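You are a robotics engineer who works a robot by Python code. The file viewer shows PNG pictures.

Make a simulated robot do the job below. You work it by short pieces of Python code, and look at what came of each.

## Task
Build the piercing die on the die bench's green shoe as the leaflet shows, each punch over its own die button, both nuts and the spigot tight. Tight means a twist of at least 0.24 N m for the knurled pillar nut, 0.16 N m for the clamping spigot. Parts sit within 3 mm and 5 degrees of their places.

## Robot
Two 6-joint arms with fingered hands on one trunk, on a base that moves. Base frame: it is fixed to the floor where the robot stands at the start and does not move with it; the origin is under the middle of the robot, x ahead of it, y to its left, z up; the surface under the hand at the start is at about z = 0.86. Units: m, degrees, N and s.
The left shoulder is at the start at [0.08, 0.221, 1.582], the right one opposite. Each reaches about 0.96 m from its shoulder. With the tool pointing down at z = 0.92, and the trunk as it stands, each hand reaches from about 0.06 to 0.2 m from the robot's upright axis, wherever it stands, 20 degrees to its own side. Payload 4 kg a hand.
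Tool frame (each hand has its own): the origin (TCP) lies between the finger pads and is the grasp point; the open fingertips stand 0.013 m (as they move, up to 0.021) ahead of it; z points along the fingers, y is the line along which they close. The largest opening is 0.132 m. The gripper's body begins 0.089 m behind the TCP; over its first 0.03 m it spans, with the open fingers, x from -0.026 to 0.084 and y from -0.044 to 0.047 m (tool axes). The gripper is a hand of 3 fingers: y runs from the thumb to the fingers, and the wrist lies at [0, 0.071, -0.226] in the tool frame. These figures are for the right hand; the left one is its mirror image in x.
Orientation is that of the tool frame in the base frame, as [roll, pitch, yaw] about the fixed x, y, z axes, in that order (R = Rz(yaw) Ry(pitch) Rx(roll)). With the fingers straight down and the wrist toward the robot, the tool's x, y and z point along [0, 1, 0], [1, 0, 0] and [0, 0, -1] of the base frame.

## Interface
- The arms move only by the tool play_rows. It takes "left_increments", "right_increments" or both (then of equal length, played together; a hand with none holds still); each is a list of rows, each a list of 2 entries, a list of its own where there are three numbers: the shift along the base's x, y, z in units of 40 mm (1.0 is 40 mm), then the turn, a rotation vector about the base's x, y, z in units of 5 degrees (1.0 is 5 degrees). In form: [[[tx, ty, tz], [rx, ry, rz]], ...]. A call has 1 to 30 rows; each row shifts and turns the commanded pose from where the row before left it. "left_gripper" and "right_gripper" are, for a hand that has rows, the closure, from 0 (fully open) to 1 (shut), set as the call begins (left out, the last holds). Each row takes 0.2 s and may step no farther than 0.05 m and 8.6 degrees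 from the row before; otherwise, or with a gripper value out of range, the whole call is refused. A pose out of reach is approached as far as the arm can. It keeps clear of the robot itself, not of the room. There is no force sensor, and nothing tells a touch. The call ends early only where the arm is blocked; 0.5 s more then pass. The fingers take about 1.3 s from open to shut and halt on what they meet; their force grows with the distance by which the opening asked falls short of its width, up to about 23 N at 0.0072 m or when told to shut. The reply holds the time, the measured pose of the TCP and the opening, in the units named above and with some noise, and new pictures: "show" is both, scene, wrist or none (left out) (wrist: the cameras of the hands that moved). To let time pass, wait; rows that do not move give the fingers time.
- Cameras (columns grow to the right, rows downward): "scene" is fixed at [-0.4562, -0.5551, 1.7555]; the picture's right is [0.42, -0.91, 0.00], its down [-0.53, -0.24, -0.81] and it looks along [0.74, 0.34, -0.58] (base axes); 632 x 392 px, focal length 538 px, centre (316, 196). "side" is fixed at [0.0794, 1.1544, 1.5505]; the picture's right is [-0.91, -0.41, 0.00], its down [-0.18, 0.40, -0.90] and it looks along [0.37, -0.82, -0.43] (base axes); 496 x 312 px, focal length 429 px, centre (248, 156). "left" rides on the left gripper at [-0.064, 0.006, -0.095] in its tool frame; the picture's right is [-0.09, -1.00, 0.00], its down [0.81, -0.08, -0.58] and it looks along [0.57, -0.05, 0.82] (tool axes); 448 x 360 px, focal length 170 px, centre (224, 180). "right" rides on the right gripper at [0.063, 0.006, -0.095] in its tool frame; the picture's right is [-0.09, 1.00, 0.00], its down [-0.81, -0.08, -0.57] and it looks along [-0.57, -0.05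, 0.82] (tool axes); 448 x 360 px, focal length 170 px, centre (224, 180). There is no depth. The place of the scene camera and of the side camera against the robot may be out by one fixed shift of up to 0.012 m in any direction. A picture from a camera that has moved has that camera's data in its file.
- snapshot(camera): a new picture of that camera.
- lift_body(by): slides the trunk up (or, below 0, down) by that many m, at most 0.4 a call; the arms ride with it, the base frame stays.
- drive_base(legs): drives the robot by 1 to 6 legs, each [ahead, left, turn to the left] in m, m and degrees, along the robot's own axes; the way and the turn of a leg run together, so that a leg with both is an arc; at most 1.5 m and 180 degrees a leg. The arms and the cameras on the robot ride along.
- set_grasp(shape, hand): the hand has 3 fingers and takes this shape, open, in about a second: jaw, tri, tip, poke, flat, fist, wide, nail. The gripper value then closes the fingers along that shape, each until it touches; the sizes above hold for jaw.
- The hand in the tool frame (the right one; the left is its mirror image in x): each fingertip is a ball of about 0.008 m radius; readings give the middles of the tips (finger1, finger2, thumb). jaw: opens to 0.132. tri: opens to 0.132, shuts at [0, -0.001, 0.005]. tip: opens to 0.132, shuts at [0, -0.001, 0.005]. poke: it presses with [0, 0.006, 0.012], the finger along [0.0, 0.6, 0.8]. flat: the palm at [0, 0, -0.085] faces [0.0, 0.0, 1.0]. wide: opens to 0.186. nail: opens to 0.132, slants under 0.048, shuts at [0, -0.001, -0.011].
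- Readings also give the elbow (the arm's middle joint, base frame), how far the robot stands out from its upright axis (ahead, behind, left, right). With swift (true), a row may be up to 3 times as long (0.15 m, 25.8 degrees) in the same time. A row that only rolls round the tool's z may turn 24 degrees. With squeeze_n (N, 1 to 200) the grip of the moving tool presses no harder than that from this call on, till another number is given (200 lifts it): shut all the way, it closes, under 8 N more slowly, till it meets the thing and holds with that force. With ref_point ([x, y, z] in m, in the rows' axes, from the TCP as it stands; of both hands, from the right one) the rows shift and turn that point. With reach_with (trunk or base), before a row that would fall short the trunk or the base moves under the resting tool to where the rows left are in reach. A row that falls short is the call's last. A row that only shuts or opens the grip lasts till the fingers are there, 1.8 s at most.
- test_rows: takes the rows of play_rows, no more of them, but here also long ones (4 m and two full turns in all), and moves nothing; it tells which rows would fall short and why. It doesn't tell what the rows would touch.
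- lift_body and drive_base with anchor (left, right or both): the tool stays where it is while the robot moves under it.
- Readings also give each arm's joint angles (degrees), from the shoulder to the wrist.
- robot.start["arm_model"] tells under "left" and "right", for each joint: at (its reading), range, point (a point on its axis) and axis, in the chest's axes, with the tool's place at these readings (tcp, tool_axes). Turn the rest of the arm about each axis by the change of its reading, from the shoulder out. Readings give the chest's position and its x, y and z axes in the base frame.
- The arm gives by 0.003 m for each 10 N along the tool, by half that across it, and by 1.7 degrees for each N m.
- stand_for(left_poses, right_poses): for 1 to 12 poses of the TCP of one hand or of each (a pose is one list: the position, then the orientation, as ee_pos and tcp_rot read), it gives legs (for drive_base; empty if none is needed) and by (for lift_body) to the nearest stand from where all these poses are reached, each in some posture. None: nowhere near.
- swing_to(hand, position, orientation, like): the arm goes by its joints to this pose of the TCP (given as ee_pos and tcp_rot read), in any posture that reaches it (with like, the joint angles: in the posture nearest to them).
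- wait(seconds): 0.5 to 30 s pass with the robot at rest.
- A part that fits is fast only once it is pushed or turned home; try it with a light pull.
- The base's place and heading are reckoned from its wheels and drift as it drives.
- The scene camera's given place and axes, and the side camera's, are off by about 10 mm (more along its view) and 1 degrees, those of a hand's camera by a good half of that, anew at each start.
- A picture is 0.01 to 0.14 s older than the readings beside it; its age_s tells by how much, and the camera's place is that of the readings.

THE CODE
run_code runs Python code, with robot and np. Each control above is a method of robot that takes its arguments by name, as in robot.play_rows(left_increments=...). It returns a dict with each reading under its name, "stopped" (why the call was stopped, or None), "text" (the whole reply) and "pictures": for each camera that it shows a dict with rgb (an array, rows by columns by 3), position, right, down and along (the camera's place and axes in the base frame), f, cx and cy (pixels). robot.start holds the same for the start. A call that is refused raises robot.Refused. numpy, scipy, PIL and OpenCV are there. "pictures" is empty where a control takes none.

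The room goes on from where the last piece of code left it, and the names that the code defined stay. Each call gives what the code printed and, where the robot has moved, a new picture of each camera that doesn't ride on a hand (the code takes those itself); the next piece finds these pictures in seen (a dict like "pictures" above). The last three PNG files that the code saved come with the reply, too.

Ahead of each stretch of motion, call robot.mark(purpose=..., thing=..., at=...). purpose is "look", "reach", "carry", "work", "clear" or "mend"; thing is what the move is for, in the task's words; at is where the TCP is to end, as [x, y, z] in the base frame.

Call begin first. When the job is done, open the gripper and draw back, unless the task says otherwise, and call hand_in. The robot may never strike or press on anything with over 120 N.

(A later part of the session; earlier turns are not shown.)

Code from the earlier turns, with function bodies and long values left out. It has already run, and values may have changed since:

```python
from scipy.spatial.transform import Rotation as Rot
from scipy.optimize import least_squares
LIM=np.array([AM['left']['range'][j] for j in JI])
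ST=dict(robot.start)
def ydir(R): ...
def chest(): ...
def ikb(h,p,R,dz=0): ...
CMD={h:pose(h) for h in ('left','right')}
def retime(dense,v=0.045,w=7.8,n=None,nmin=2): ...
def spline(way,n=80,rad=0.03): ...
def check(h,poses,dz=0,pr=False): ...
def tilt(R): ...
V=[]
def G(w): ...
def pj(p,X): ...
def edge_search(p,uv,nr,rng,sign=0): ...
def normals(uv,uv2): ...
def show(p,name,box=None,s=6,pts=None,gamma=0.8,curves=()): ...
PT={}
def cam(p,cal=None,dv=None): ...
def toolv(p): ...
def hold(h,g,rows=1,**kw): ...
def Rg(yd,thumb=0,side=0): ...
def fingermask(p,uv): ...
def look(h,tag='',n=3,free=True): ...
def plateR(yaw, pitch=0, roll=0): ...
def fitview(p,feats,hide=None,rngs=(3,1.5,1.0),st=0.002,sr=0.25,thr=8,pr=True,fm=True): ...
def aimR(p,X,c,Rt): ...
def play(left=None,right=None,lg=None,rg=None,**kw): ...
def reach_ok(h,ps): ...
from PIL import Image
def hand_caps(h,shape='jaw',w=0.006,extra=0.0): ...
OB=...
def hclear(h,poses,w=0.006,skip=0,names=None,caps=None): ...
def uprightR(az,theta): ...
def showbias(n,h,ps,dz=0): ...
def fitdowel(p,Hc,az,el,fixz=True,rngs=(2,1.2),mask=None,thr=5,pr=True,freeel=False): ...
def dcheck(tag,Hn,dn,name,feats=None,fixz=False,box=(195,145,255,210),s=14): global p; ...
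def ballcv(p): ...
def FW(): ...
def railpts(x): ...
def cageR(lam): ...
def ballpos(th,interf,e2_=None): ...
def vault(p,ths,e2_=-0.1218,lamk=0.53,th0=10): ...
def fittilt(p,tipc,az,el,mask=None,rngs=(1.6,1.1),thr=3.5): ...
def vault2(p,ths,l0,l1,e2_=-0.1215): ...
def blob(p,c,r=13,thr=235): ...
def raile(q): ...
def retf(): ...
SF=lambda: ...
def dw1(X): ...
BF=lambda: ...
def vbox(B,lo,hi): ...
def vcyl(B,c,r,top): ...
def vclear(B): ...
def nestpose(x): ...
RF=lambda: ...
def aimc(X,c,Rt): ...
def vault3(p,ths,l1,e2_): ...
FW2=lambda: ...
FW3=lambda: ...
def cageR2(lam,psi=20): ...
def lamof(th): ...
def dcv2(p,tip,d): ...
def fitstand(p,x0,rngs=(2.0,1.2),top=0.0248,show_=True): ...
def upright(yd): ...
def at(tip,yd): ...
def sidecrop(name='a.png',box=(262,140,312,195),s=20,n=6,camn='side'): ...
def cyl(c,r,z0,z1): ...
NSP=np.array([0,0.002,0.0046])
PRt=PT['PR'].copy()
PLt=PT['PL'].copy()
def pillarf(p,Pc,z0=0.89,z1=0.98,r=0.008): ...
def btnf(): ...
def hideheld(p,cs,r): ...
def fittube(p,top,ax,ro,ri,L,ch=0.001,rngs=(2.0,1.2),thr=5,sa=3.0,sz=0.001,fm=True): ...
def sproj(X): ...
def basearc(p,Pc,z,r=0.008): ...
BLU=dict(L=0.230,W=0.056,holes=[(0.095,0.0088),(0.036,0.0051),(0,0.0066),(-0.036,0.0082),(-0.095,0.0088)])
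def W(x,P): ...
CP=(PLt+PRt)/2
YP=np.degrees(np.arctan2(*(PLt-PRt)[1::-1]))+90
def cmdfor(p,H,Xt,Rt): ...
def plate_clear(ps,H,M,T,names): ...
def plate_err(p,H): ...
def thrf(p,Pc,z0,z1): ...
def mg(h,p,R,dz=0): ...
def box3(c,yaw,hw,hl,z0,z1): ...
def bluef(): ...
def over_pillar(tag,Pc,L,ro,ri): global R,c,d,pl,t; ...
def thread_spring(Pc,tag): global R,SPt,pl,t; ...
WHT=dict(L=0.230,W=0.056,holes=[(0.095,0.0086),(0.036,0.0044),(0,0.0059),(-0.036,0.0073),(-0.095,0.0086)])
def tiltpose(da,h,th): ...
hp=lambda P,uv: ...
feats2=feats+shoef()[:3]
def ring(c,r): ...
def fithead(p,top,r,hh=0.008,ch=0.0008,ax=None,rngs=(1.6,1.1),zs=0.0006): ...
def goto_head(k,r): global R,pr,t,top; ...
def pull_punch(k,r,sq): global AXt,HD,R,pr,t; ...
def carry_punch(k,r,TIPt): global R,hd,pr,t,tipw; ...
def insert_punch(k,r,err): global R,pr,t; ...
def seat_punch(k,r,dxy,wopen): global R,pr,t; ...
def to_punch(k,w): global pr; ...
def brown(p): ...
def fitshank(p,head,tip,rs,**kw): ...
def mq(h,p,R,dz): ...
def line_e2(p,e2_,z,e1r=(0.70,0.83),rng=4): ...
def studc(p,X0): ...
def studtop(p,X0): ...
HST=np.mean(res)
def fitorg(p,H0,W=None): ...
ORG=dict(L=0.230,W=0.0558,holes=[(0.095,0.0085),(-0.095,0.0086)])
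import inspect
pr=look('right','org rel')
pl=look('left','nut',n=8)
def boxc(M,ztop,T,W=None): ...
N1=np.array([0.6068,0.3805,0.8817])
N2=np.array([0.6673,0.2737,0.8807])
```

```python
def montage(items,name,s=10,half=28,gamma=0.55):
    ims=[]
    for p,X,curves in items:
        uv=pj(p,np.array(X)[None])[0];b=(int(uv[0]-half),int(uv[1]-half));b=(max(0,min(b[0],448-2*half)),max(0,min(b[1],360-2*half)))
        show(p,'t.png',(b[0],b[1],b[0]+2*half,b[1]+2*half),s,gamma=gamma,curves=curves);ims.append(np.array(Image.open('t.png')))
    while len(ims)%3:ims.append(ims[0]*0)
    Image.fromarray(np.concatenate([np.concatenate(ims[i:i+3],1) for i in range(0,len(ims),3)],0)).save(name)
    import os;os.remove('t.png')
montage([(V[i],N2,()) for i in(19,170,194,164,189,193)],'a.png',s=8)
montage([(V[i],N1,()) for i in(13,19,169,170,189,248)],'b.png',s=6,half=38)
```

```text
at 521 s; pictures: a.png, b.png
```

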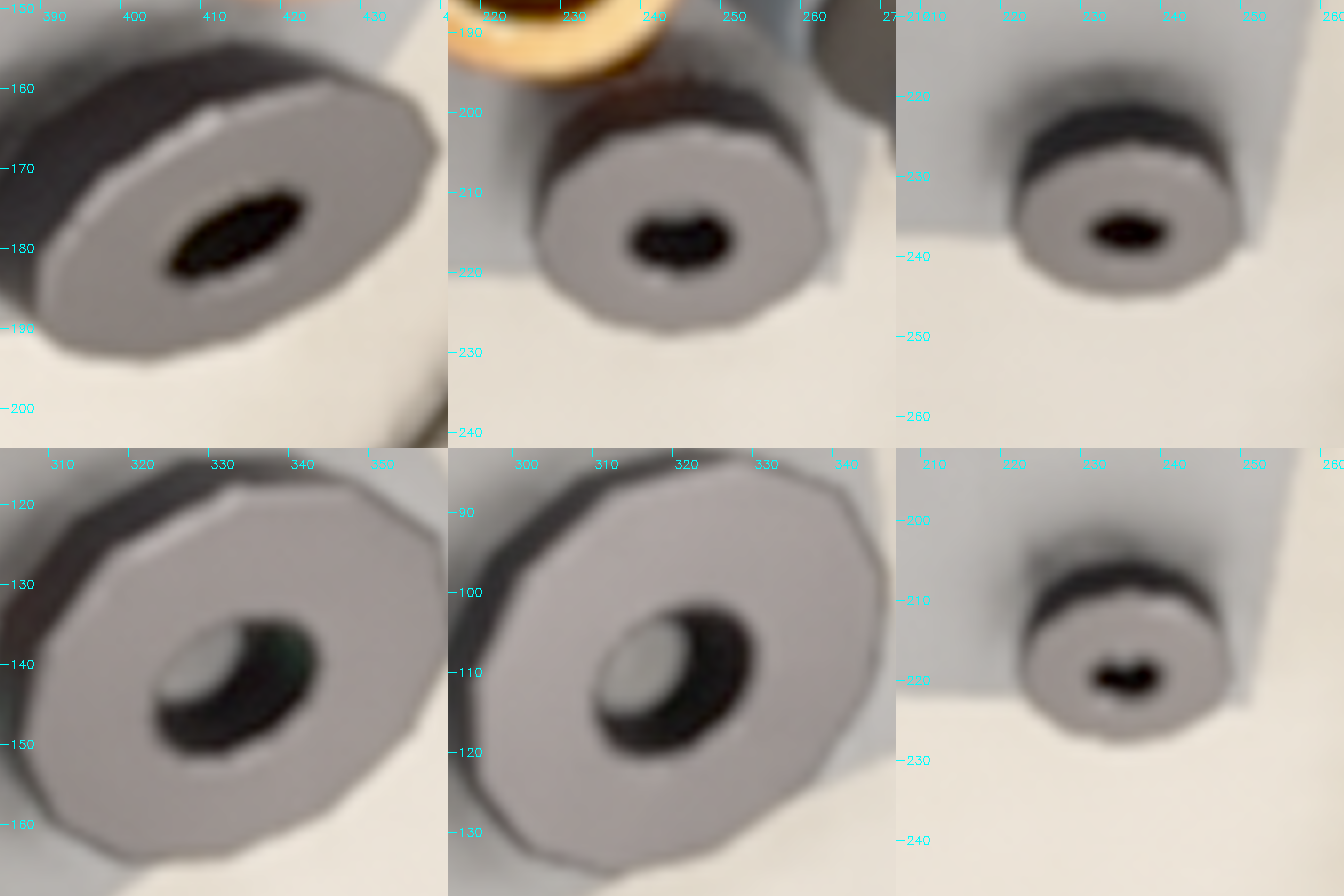

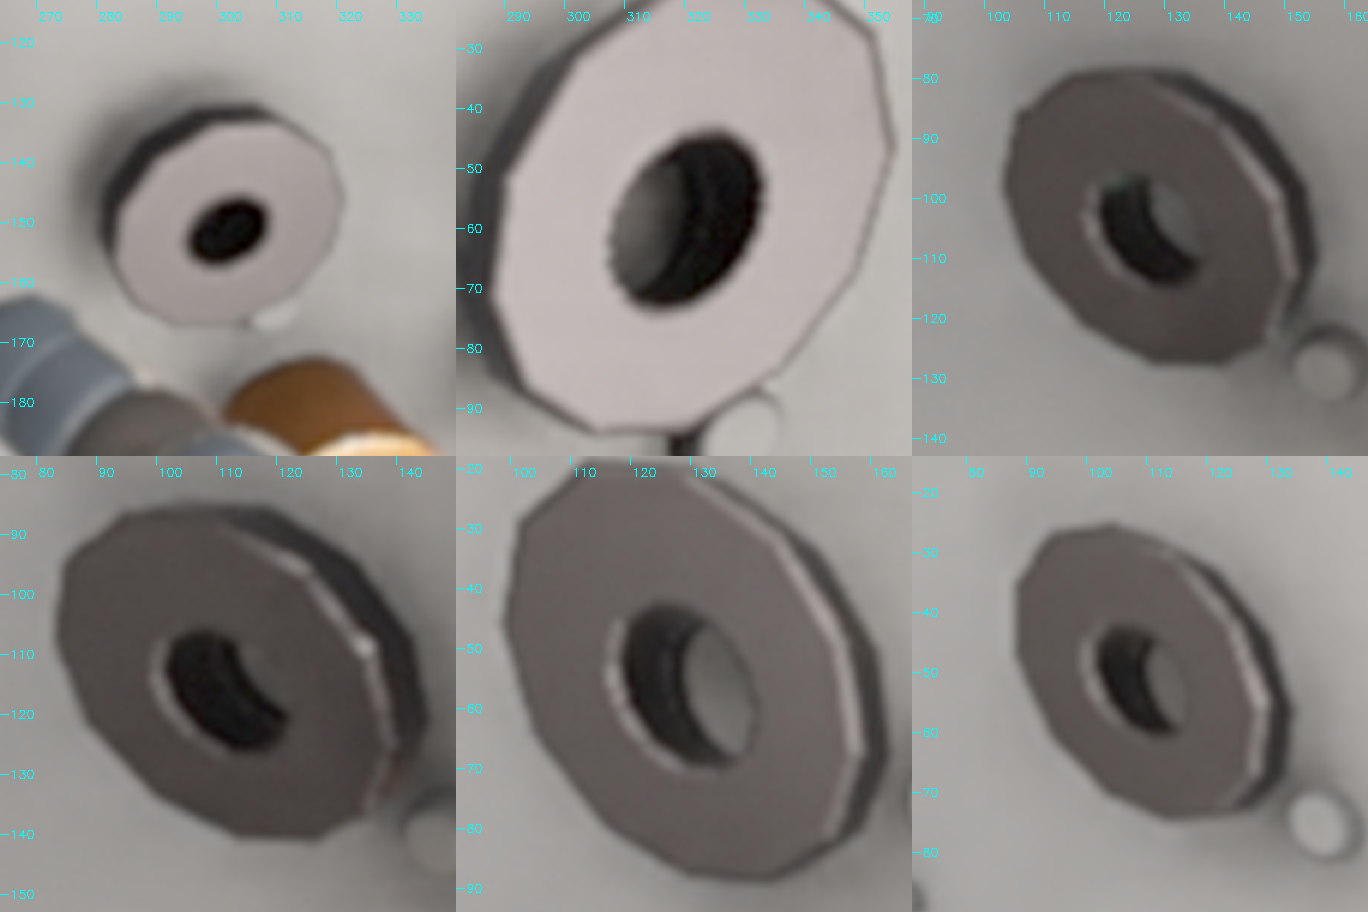

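```python
def nutpts(o,c,Rc,T,ph,Rn=np.eye(3),ch=0.0007,rb=0.0062,bore=True):
    """c: centre of the top face; returns points, tangents, ids (0 bottom near,1 top far,2 bore far)"""
    ol=Rn.T@(o-c);P=[];Tn=[];I=[]
    for k in range(12):
        a0,a1=ph+k*np.pi/6,ph+(k+1)*np.pi/6;A=Rc*np.array([np.cos(a0),np.sin(a0),0]);B=Rc*np.array([np.cos(a1),np.sin(a1),0]);n=(A+B)/np.linalg.norm(A+B)
        f=(ol-(A+B)/2)@n/np.linalg.norm(ol)
        for s in(0.2,0.5,0.8):
            X=A+(B-A)*s
            if f>0.03:P.append(X-[0,0,T-ch]);I.append(0)
            else:P.append(X-[0,0,ch]);I.append(1)
            Tn.append((B-A)/np.linalg.norm(B-A))
    if bore:
        az=np.arctan2(ol[1],ol[0])
        for a in az+np.linspace(1.75,2*np.pi-1.75,11):P.append([rb*np.cos(a),rb*np.sin(a),-ch]);Tn.append([-np.sin(a),np.cos(a),0]);I.append(2)
    return c+np.array(P)@Rn.T,np.array(Tn)@Rn.T,np.array(I)
def fitnut_multi(views,c0,T0=0.009,Rc0=0.0176,ph0=None):
    best=None
    for ph in([ph0] if ph0 is not None else np.radians([0,7.5,15,22.5])):
        x=np.r_[c0,Rc0,T0,ph,0.0062,np.zeros(2*len(views))]
        for rng in(2.5,1.6,1.2):
            D=[]
            for j,p in enumerate(views):
                P,Tn,I=nutpts(cam(p)[0],x[:3],x[3],x[4],x[5],rb=x[6]);uv=pj(p,P)+x[7+2*j:9+2*j];nr=normals(pj(p,P),pj(p,P+1e-4*Tn));e,m,ok=edge_search(p,uv,nr,rng);ok&=m>5;D.append((e,nr,ok,I,x.copy()))
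            def f(y):
                out=[]
                for j,p in enumerate(views):
                    e,nr,ok,I,x0=D[j];P,_,I2=nutpts(cam(p)[0],y[:3],y[3],y[4],y[5],rb=y[6]);r=np.sum((pj(p,P)+y[7+2*j:9+2*j]-e)*nr,1)*(I2==I);out.append(r[ok])
                return np.r_[np.concatenate(out),y[7:]*0.6]
            s=least_squares(f,x,loss='cauchy',f_scale=0.35,x_scale=[1e-3]*5+[.05,1e-3]+[1]*(2*len(views)));x=s.x
        sc=s.cost/len(s.fun)
        if best is None or sc<best[0]:best=(sc,x.copy(),np.median(abs(s.fun)))
    x=best[1];print('top',np.round(x[:3],4),'Rc %.2f T %.2f ph %.1f rb %.2f'%(x[3]*1e3,x[4]*1e3,np.degrees(x[5])%30,x[6]*1e3),'med %.2f'%best[2],np.round(x[7:],1));return x
v2=[V[i] for i in(19,170,194,164,189,193,248,162)];x2=fitnut_multi(v2,N2)
v1=[V[i] for i in(13,18,19,169,170,189,248,188)];x1=fitnut_multi(v1,N1)
def ncurves(p,x,j):
    out=[]
    for dz in(0.0007,x[4]-0.0007):
        a=x[5]+np.arange(12)*np.pi/6;out.append(pj(p,x[:3]+np.c_[x[3]*np.cos(a),x[3]*np.sin(a),-dz+0*a])+x[7+2*j:9+2*j])
    return out
montage([(p,N2,ncurves(p,x2,j)) for j,p in enumerate(v2[:6])],'a.png',s=8)
montage([(p,N1,ncurves(p,x1,j)) for j,p in enumerate(v1[:6])],'b.png',s=6,half=38)
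```

```text
top [0.6673 0.2735 0.8817] Rc 17.01 T 9.74 ph 13.4 rb 6.21 med 0.12 [ 0.  -0.1  0.3  1.   0.  -0.4 -0.3  1.2 -0.7  0.2 -0.1 -0.3 -0.6 -0.5  0.2 -0.3]
top [0.6068 0.3804 0.8829] Rc 16.90 T 9.79 ph 25.3 rb 6.25 med 0.13 [-0.5  0.1 -0.3 -0.  -0.5 -0.8  1.5 -0.2  0.6  0.4  0.1  0.1 -0.3 -1.   0.2  0.8]
at 521 s; pictures: a.png, b.png
```

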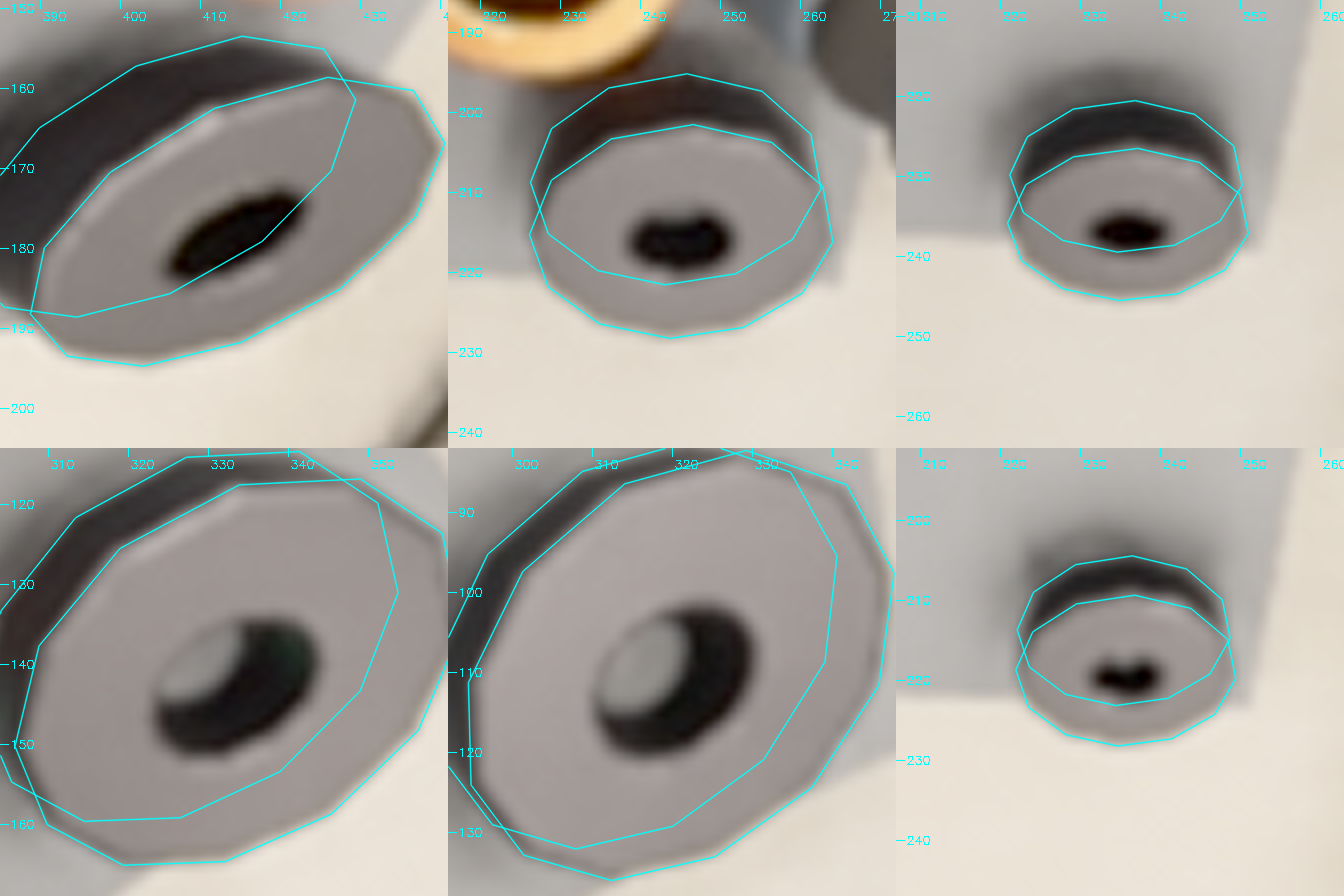

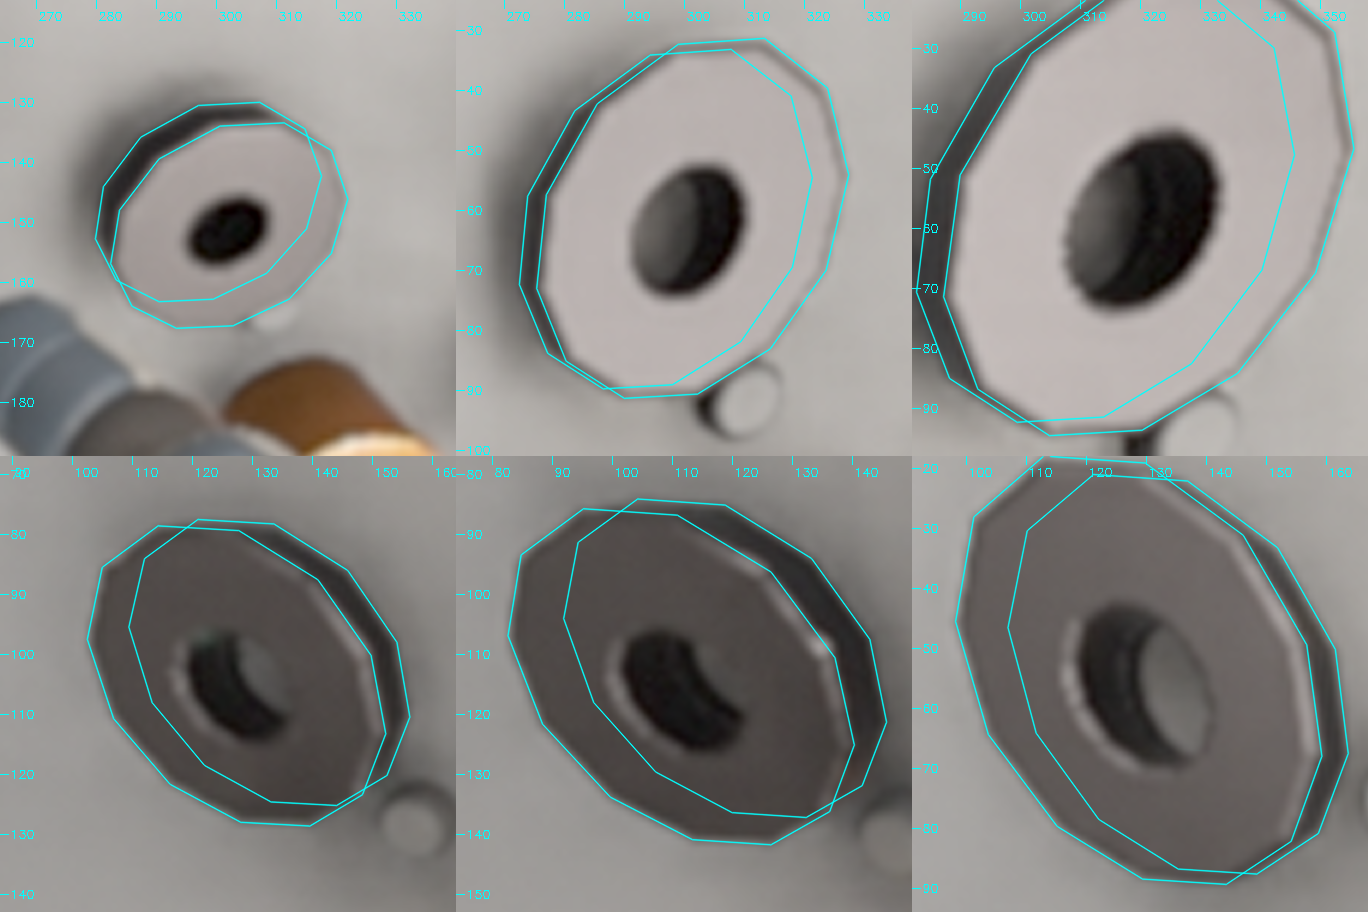

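```python
cz=chest()[0][2];DZ=1.587-cz;print(cz,DZ)
def ranges(h,P,dz,thumb=1.4,dx=0,dy=0,m=2):
    ok=[]
    yds=np.arange(-180,180,3)
    for yd in yds:
        R=Rg(yd,thumb);p=np.array(P)+[dx,dy,0]-R@NSP;q=ikb(h,p,R,dz)
        ok.append(q is not None and np.minimum(q-LIM[:,0],LIM[:,1]-q).min()>=m)
    ok=np.array(ok);out=[]
    if ok.all():return 'all'
    s=int(np.argmin(ok));run=None
    for k in range(len(yds)+1):
        i=(s+k)%len(yds)
        if ok[i] and run is None:run=[int(yds[i]),0]
        elif ok[i]:run[1]+=3
        elif run is not None:out.append((run[0],run[0]+run[1],run[1]));run=None
    return out
for nm,h,P in(('L@PL','left',np.r_[PLt[:2],0.998]),('L@PR','left',np.r_[PRt[:2],0.998]),('R@PR','right',np.r_[PRt[:2],0.998]),('R@PL','right',np.r_[PLt[:2],0.998]),('R@CP','right',np.r_[CP[:2],1.012])):
    for dx in(0,0.06,0.12,0.16,0.2):
        print(nm,dx,ranges(h,P,DZ,dx=dx))
print(LIM)
```

```text
1.3357 0.25129999999999986
L@PL 0 [(54, 159, 105), (177, 282, 105)]
L@PL 0.06 [(45, 162, 117), (-180, -66, 114)]
L@PL 0.12 [(33, 162, 129), (-180, -51, 129)]
L@PL 0.16 [(78, 162, 84), (-180, -96, 84)]
L@PL 0.2 [(114, 165, 51), (-180, -132, 48)]
L@PR 0 [(30, 135, 105), (153, 261, 108)]
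L@PR 0.06 [(18, 141, 123), (159, 279, 120)]
L@PR 0.12 [(24, 144, 120), (162, 279, 117)]
L@PR 0.16 [(63, 144, 81), (162, 246, 84)]
L@PR 0.2 [(96, 147, 51), (162, 213, 51)]
R@PR 0 [(-147, -48, 99), (93, 195, 102)]
R@PR 0.06 [(-150, -42, 108), (84, 192, 108)]
R@PR 0.12 [(-153, -27, 126), (63, 189, 126)]
R@PR 0.16 [(-153, -30, 123), (63, 189, 126)]
R@PR 0.2 [(-156, -72, 84), (105, 186, 81)]
R@PL 0 [(-132, 6, 138), (69, 210, 141)]
R@PL 0.06 [(-138, -54, 84), (123, 207, 84)]
R@PL 0.12 [(-141, -105, 36), (168, 204, 36)]
R@PL 0.16 []
R@PL 0.2 []
R@CP 0 [(-138, -33, 105), (96, 201, 105)]
R@CP 0.06 [(-144, -21, 123), (78, 198, 120)]
R@CP 0.12 [(-147, -39, 108), (90, 198, 108)]
R@CP 0.16 [(-147, -75, 72), (123, 195, 72)]
R@CP 0.2 [(-150, -111, 39), (156, 195, 39)]
[[-107.  107.]
 [ -66.  124.]
 [   2.  147.]
 [-164.  164.]
 [-115.  115.]
 [-172.  172.]]
at 521 s; pictures: none, as the robot has not moved
```

```python
N2=x2[:3].copy();N1=x1[:3].copy();SG=np.array(PT['SG']);print(SG,CMD)
for dz in(0,DZ):
    print('dz',dz,[(yd,mq('left',N2-[0,0,0.005]-Rg(yd,1.4)@NSP,Rg(yd,1.4),dz)) for yd in(118.4,148.4)],[(yd,mq('left',N1-[0,0,0.005]-Rg(yd,1.4)@NSP,Rg(yd,1.4),dz)) for yd in(100.3,130.3,160.3)])
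    print('  right',[(yd,z,mq('right',np.r_[SG[:2],z],Rg(yd,2.5),dz)) for yd in(130,150,165,178) for z in(0.89,0.97,1.04)])
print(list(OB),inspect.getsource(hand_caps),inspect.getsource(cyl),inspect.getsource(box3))
```

```text
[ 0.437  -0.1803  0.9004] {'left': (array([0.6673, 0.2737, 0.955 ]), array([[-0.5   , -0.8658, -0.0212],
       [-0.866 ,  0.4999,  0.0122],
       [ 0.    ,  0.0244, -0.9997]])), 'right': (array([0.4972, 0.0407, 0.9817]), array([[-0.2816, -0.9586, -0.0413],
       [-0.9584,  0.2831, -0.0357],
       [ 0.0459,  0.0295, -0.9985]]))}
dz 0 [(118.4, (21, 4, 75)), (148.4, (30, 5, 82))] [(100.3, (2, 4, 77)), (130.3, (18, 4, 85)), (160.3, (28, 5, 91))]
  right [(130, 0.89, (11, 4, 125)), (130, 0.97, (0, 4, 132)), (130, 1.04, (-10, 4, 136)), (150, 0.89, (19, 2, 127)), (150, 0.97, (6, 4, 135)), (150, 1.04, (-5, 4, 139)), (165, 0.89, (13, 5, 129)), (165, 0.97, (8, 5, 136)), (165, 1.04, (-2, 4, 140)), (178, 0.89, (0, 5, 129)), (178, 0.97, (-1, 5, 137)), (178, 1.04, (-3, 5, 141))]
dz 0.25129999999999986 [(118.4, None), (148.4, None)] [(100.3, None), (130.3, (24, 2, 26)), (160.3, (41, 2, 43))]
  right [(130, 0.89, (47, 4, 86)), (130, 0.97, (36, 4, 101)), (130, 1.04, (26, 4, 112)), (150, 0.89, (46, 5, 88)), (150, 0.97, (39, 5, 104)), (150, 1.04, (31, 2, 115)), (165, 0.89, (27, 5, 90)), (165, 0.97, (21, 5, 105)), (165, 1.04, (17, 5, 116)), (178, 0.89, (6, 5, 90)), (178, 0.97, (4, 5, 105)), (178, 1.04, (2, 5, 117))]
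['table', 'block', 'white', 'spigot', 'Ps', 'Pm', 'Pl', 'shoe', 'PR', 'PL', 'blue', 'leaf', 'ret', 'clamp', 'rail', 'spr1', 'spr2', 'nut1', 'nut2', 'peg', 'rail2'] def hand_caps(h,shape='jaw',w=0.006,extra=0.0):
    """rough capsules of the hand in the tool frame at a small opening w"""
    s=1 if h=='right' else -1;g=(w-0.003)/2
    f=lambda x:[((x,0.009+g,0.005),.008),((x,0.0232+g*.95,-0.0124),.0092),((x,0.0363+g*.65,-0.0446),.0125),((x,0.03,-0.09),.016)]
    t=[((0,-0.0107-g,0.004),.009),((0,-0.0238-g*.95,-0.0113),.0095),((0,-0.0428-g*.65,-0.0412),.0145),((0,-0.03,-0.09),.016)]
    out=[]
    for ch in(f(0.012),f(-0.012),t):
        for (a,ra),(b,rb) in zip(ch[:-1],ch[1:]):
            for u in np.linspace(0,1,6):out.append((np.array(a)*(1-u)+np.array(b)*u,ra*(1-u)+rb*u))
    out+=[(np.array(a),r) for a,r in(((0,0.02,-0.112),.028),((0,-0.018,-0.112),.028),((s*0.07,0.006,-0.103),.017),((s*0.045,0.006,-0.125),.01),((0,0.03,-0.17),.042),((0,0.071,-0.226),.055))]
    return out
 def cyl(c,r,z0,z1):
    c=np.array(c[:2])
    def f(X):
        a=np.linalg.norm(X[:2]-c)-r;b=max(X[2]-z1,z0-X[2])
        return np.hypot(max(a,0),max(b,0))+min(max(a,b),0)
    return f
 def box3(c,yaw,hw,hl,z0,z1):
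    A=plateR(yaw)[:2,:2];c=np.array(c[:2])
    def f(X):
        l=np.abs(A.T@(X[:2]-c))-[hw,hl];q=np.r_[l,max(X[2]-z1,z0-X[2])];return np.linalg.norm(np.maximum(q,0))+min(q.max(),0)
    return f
at 521 s; pictures: none, as the robot has not moved
```

```python
OB['orange']=box3(CP,YP,0.028,0.115,0.969,0.9872);OB['stud']=cyl(CP,0.006,0.987,1.002)
for k in('Ps','Pm','Pl','spr1','spr2'):OB.pop(k,None)
NN=np.array([0.002,0.002,0.0046])
Rn=Rg(148.4,1.4);tl=N2-[0,0,0.005]-Rn@NN
L=retime(spline([CMD['left'],(tl+[0,0,0.02],Rn)]),v=0.02,n=5)
Rr=retime(spline([CMD['right'],(CMD['right'][0]+[0,0,0.037],Rg(163.2,1.5))]),v=0.02,n=5)
print(reach_ok('left',L),reach_ok('right',Rr),hclear('left',[(tl,Rn)],w=0.038),check('right',Rr))
robot.mark(purpose='reach',thing='knurled pillar nut',at=[float(x) for x in tl])
play(left=L,right=Rr,lg=G(0.038))
def fitnut(p,c,ph,Rn=np.eye(3),rngs=(2.5,1.5,1.1),sz=0.001,sa=0.5,sph=8,bore=True,hide=None,pr=True,st=0.01):
    c=np.array(c,float);x=np.zeros(6);o=cam(p)[0]
    def mod(x):return c+x[:3],Rot.from_rotvec(Rn@np.r_[x[3:5],0]).as_matrix()@Rn,ph+x[5]
    for rng in rngs:
        cc,RR,pp=mod(x);P,Tn,I=nutpts(o,cc,0.01697,0.0098,pp,RR,bore=bore);uv=pj(p,P);nr=normals(uv,pj(p,P+1e-4*Tn));e,m,ok=edge_search(p,uv,nr,rng);ok&=m>5
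        ft=np.array(p['st'][p['h']+'_fingertips']);ok&=~fingermask(p,uv)
        if hide is not None:ok&=~hide(P,uv,I)
        def f(y):
            cc,RR,pp=mod(y);P,_,I2=nutpts(o,cc,0.01697,0.0098,pp,RR,bore=bore)
            return np.r_[(np.sum((pj(p,P)-e)*nr,1)*(I2==I))[ok],0.3*y[:2]/st,0.3*y[2]/sz,0.3*y[3:5]/np.radians(sa),0.3*y[5]/np.radians(sph)]
        s=least_squares(f,x,loss='cauchy',f_scale=0.3,x_scale=[1e-3]*3+[.03]*3);x=s.x
    cc,RR,pp=mod(x);t,R=toolv(p)
    if pr:print('nut top',np.round(cc,4),'tool',np.round(R.T@(cc-t)*1e3,1),'axis',np.round(RR[:,2],3),'ph %.1f'%(np.degrees(pp)%30),'n',ok.sum(),'med %.2f'%np.median(abs(s.fun[:ok.sum()])))
    return cc,RR,pp,e[ok],s.cost/max(1,ok.sum())
def ncv(p,c,RR,ph):
    a=ph+np.arange(12)*np.pi/6
    return [pj(p,c+np.c_[0.01697*np.cos(a),0.01697*np.sin(a),-dz+0*a]@RR.T) for dz in(0.0007,0.0091)]
pl=look('left','nut2 pre');e=fitview(pl,feats2)
c,RR,ph,ee,_=fitnut(pl,N2,x2[5]);show(pl,'a.png',(165,115,285,215),10,pts=ee,curves=ncv(pl,c,RR,ph),gamma=0.6)
```

```text
True True {'nut2': (np.float64(0.9), 0), 'table': (np.float64(6.6), 36)} 4.80878625421046
left t=522.7 pos [0.6693 0.2743 0.9017] err mm [-0.9  0.2  0.4] deg [-0.29  0.3  -0.3 ] w 0.038 q [  9.3  28.5  86.   24.4 -84.2 143.1] chest z 1.3357
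right t=522.7 pos [0.4957 0.0381 1.018 ] err mm [-1.5 -2.6 -0.7] deg [ 0.1  -0.35 -0.  ] w 0.0683 q [ -38.4   25.3  114.1  -33.3 -110.7 -144.8] chest z 1.3357
view 249 left tool [0.6695 0.2742 0.9013] ydir 148.22 tilt 1.55 off cmd mm [-0.71  0.08  0.04] deg [-0.23  0.27 -0.17]
fitview d mm [-0.71  1.2  -0.9 ] +- [1.08 0.61 0.85] deg [-0.68 -0.18 -0.59] | per feat (n,mean,med): [(24, -0.28, 0.37), (8, 0.31, 0.36), (38, -0.4, 0.54), (8, 0.19, 0.49), (25, 0.26, 0.25)]
nut top [0.666  0.2741 0.8818] tool [ 1.4  1.5 19.2] axis [ 0.001 -0.001  1.   ] ph 12.8 n 47 med 0.13
at 523 s; pictures: scene, side, a.png
```

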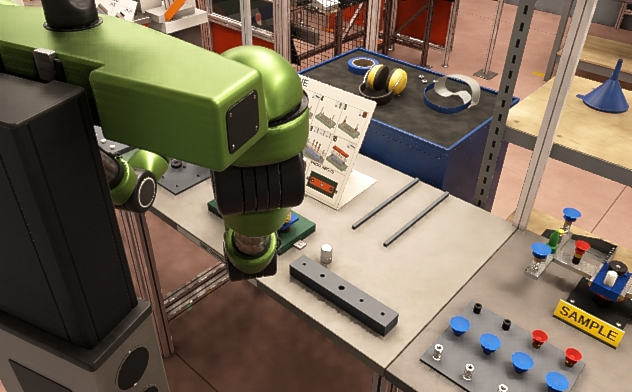

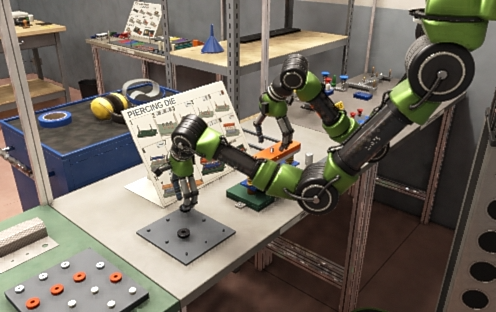

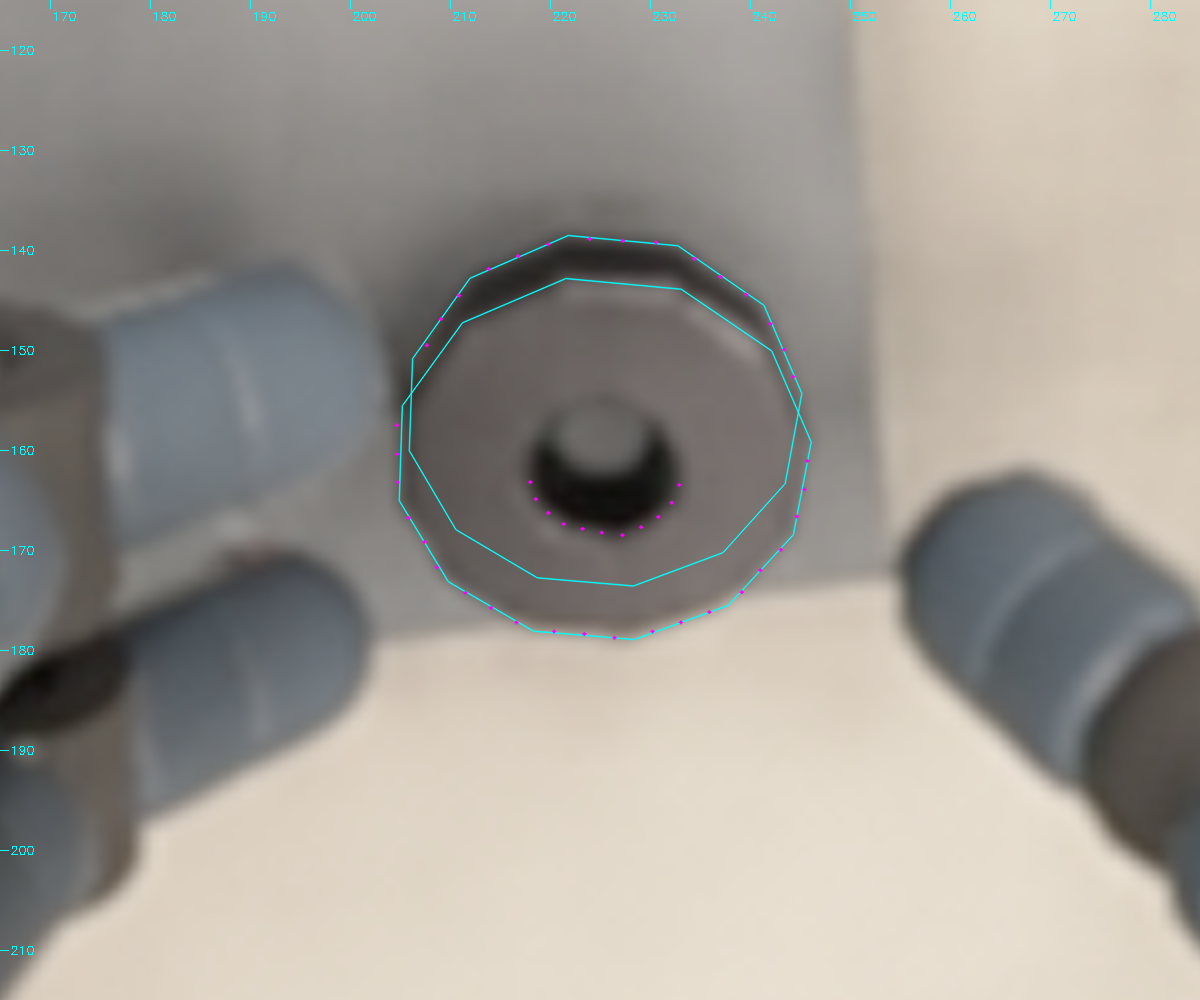

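```python
Rt=Rg(np.degrees(ph)%30+135,1.4);q=aimR(pl,c-[0,0,0.0053],NN,Rt);print(q[0]-CMD['left'][0],ydir(q[1]),tilt(q[1]))
# keep the commanded tilt: the tray fit is weak in it
q=(q[0],Rg(ydir(q[1]),1.4))
L=retime(spline([CMD['left'],q]),v=0.008,n=4);assert reach_ok('left',L)
play(left=L)
pl=look('left','nut2 at');c,RR,ph,ee,_=fitnut(pl,c,ph)
t,R=toolv(pl);ct=R.T@(c-t)
if abs(ct[0]-0.002)<0.002 and abs(ct[1]-0.002)<0.002 and -0.0025<ct[2]<0.001:
    hold('left',1.0,1,squeeze_n=12)
    pl=look('left','nut2 held');c,RR,ph,ee,_=fitnut(pl,c,ph,sa=2)
show(pl,'a.png',(165,125,285,225),10,pts=ee,curves=ncv(pl,c,RR,ph),gamma=0.6);print(np.round(np.array(ST['left_fingertips'])*1e3,1))
```

```text
[ 0.0004  0.0001 -0.0199] 148.59345007930037 1.975405967215658
left t=524.0 pos [0.6699 0.2733 0.8824] err mm [-0.6 -0.9  1.1] deg [-0.29  0.3  -0.49] w 0.038 q [  9.2  27.8  83.9  24.5 -81.6 142. ] chest z 1.3357
view 250 left tool [0.6701 0.2728 0.8821] ydir 148.17 tilt 1.64 off cmd mm [-0.42 -1.38  0.74] deg [-0.2   0.35 -0.42]
nut top [0.6666 0.2733 0.8817] tool [1.5 3.2 0.5] axis [ 0.003 -0.003  1.   ] ph 12.9 n 42 med 0.14
left t=525.8 pos [0.6698 0.2734 0.8821] err mm [-0.7 -0.8  0.8] deg [-0.29  0.3  -0.49] w 0.0254 q [  9.2  27.7  83.9  24.5 -81.5 142.1] chest z 1.3357
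view 251 left tool [0.67   0.2729 0.8818] ydir 148.21 tilt 1.61 off cmd mm [-0.57 -1.28  0.44] deg [-0.2   0.33 -0.38]
nut top [0.6682 0.2727 0.8818] tool [ 1.2  1.4 -0. ] axis [ 0.012 -0.019  1.   ] ph 14.6 n 31 med 0.11
[[-11.8  21.1   5.4]
 [ 11.8  21.3   5.1]
 [ -0.8 -21.2   4.6]]
at 526 s; pictures: scene, side, a.png
```

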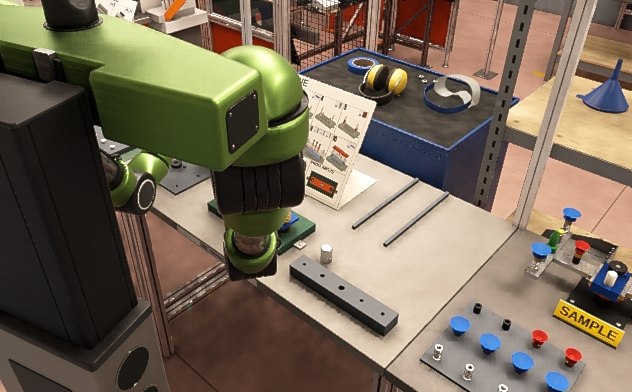

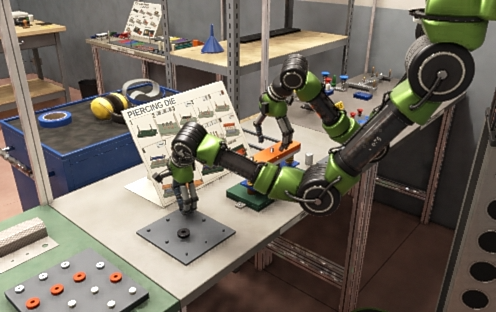

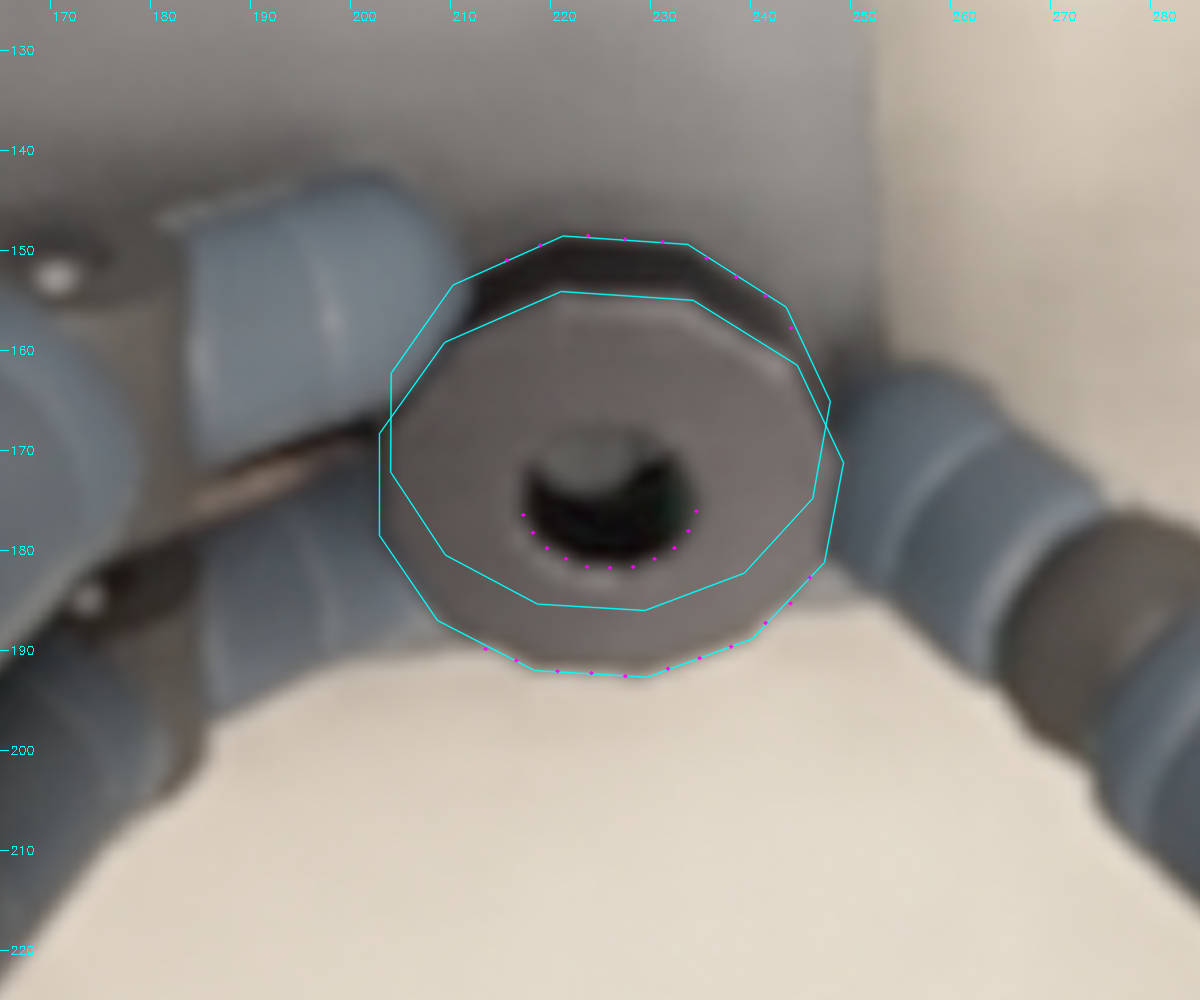

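```python
t,R=toolv(pl);HN=(R.T@(c-t),R.T@RR,ph-np.radians(ydir(R)))
c0,R0=CMD['left']
L=[(c0+[0,0,z],R0) for z in(0.005,0.013,0.024)]+[(c0+[-0.004,-0.003,0.042],R0),(c0+[-0.016,-0.01,0.066],R0),(c0+[-0.034,-0.022,0.09],R0),(c0+[-0.046,-0.032,0.106],R0),(c0+[-0.05,-0.036,0.111],R0)]
print(hclear('left',L,w=0.028,names=['leaf','orange','PL']),check('left',L),mq('left',*L[-1],DZ));assert reach_ok('left',L)
robot.mark(purpose='carry',thing='knurled pillar nut',at=[float(PLt[0]),float(PLt[1]),1.016])
play(left=L)
def nut_in_hand(p,HN,**k):
    t,R=toolv(p);c,RR,ph,ee,_=fitnut(p,t+R@HN[0],HN[2]+np.radians(ydir(R)),**k)
    return c,RR,ph,ee
pl=look('left','nut2 up');c,RR,ph,ee=nut_in_hand(pl,HN,sa=2);show(pl,'a.png',pts=ee,curves=ncv(pl,c,RR,ph),gamma=0.6)
```

```text
{} 16.761123686750523 (35, 5, 75)
left t=527.9 pos [0.621  0.2363 0.9927] err mm [ 0.5 -1.9  0.4] deg [-0.09  0.05 -0.39] w 0.0262 q [  5.8  27.3 105.2  22.7 -99.2 152.8] chest z 1.3357
view 252 left tool [0.6209 0.2363 0.9927] ydir 148.25 tilt 1.37 off cmd mm [ 0.33 -1.89  0.42] deg [-0.1   0.02 -0.34]
nut top [0.6192 0.2357 0.9925] tool [1.4 1.1 0.3] axis [-0.004 -0.011  1.   ] ph 16.1 n 31 med 0.06
at 528 s; pictures: scene, side, a.png
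```

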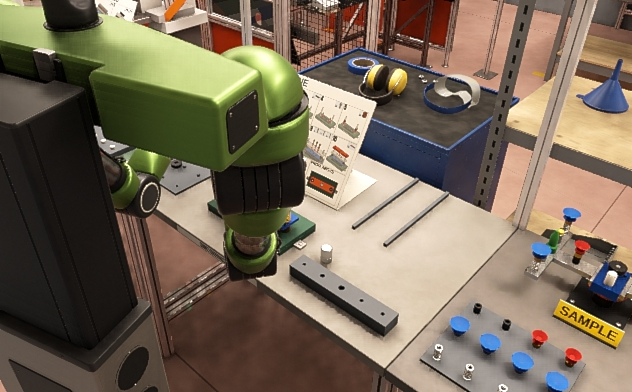

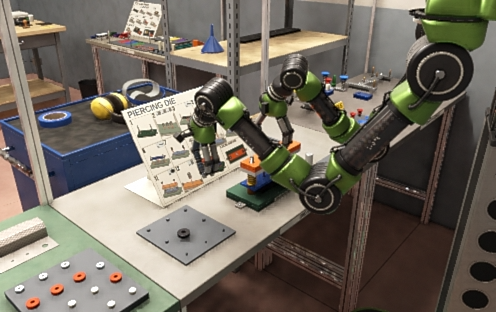

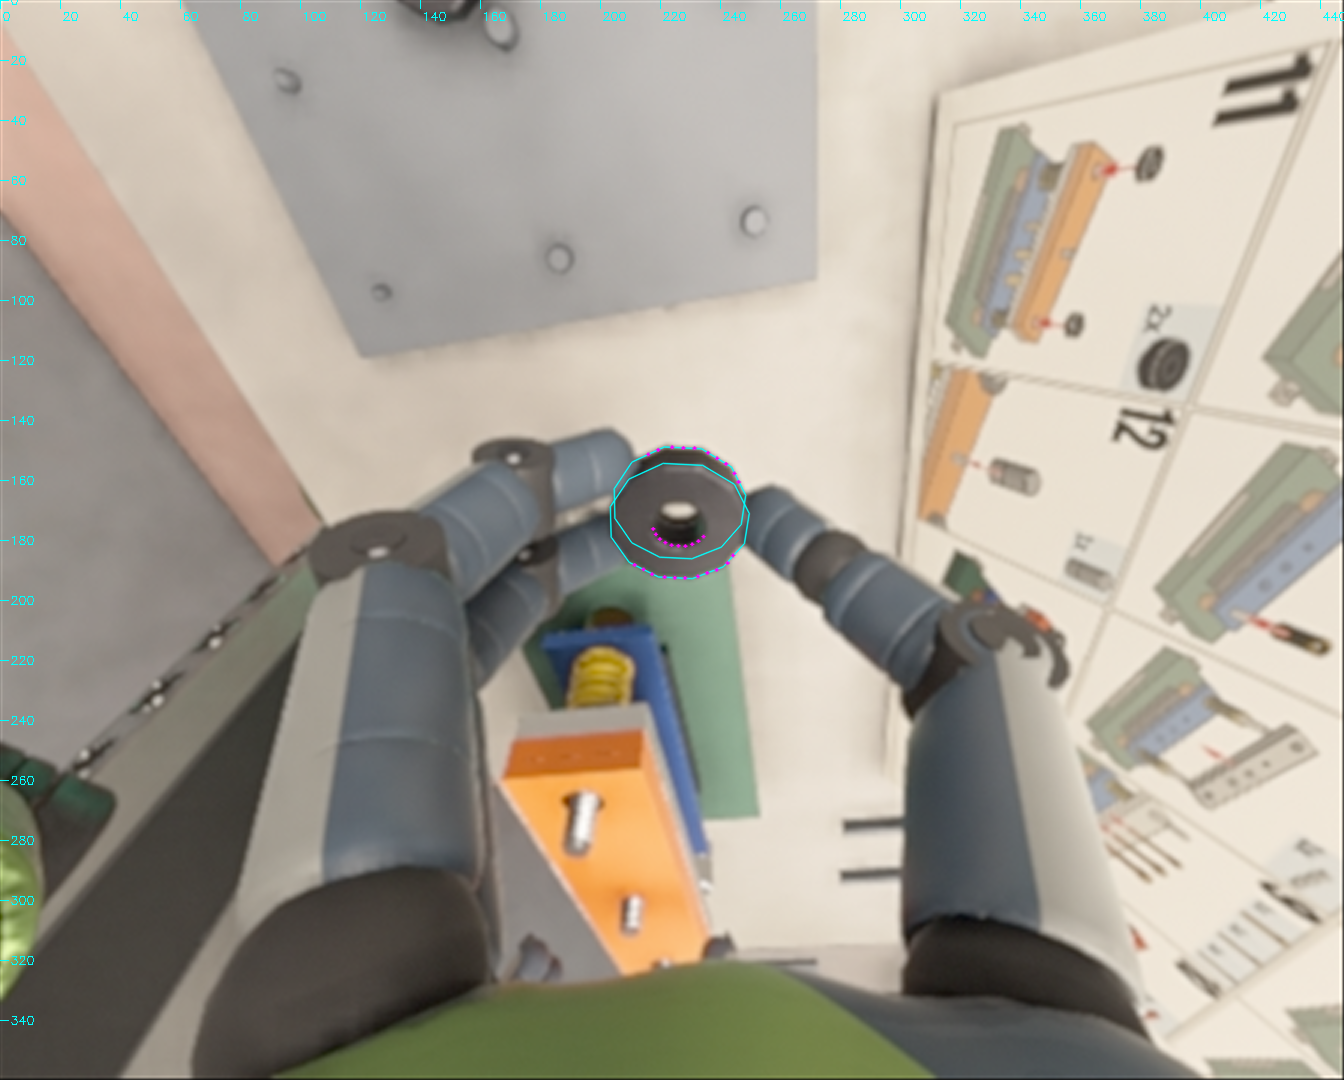

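```python
pl=look('left','nut2 up',n=8);c,RR,ph,ee=nut_in_hand(pl,HN,sa=2)
show(pl,'a.png',(208,158,244,190),30,curves=[pj(pl,ring(c-[0,0,d],0.0062)) for d in(0.0007,0.0095,0.016)],gamma=0.5)
show(pl,'b.png',(300,40,410,205),7,gamma=0.7)
show(pl,'c.png',(160,195,250,325),9,gamma=0.7,curves=[pj(pl,ring(np.r_[PLt[:2],1.006],0.005)),pj(pl,ring(np.r_[PLt[:2],0.987],0.0085)),pj(pl,ring(np.r_[CP[:2],0.987+HST],0.005))])
```

```text
view 253 left tool [0.6209 0.2363 0.9927] ydir 148.25 tilt 1.37 off cmd mm [ 0.33 -1.89  0.42] deg [-0.1   0.02 -0.34]
nut top [0.6193 0.2357 0.9925] tool [1.4 1.  0.2] axis [ 0.001 -0.015  1.   ] ph 16.3 n 32 med 0.09
at 528 s; pictures: a.png, b.png, c.png
```

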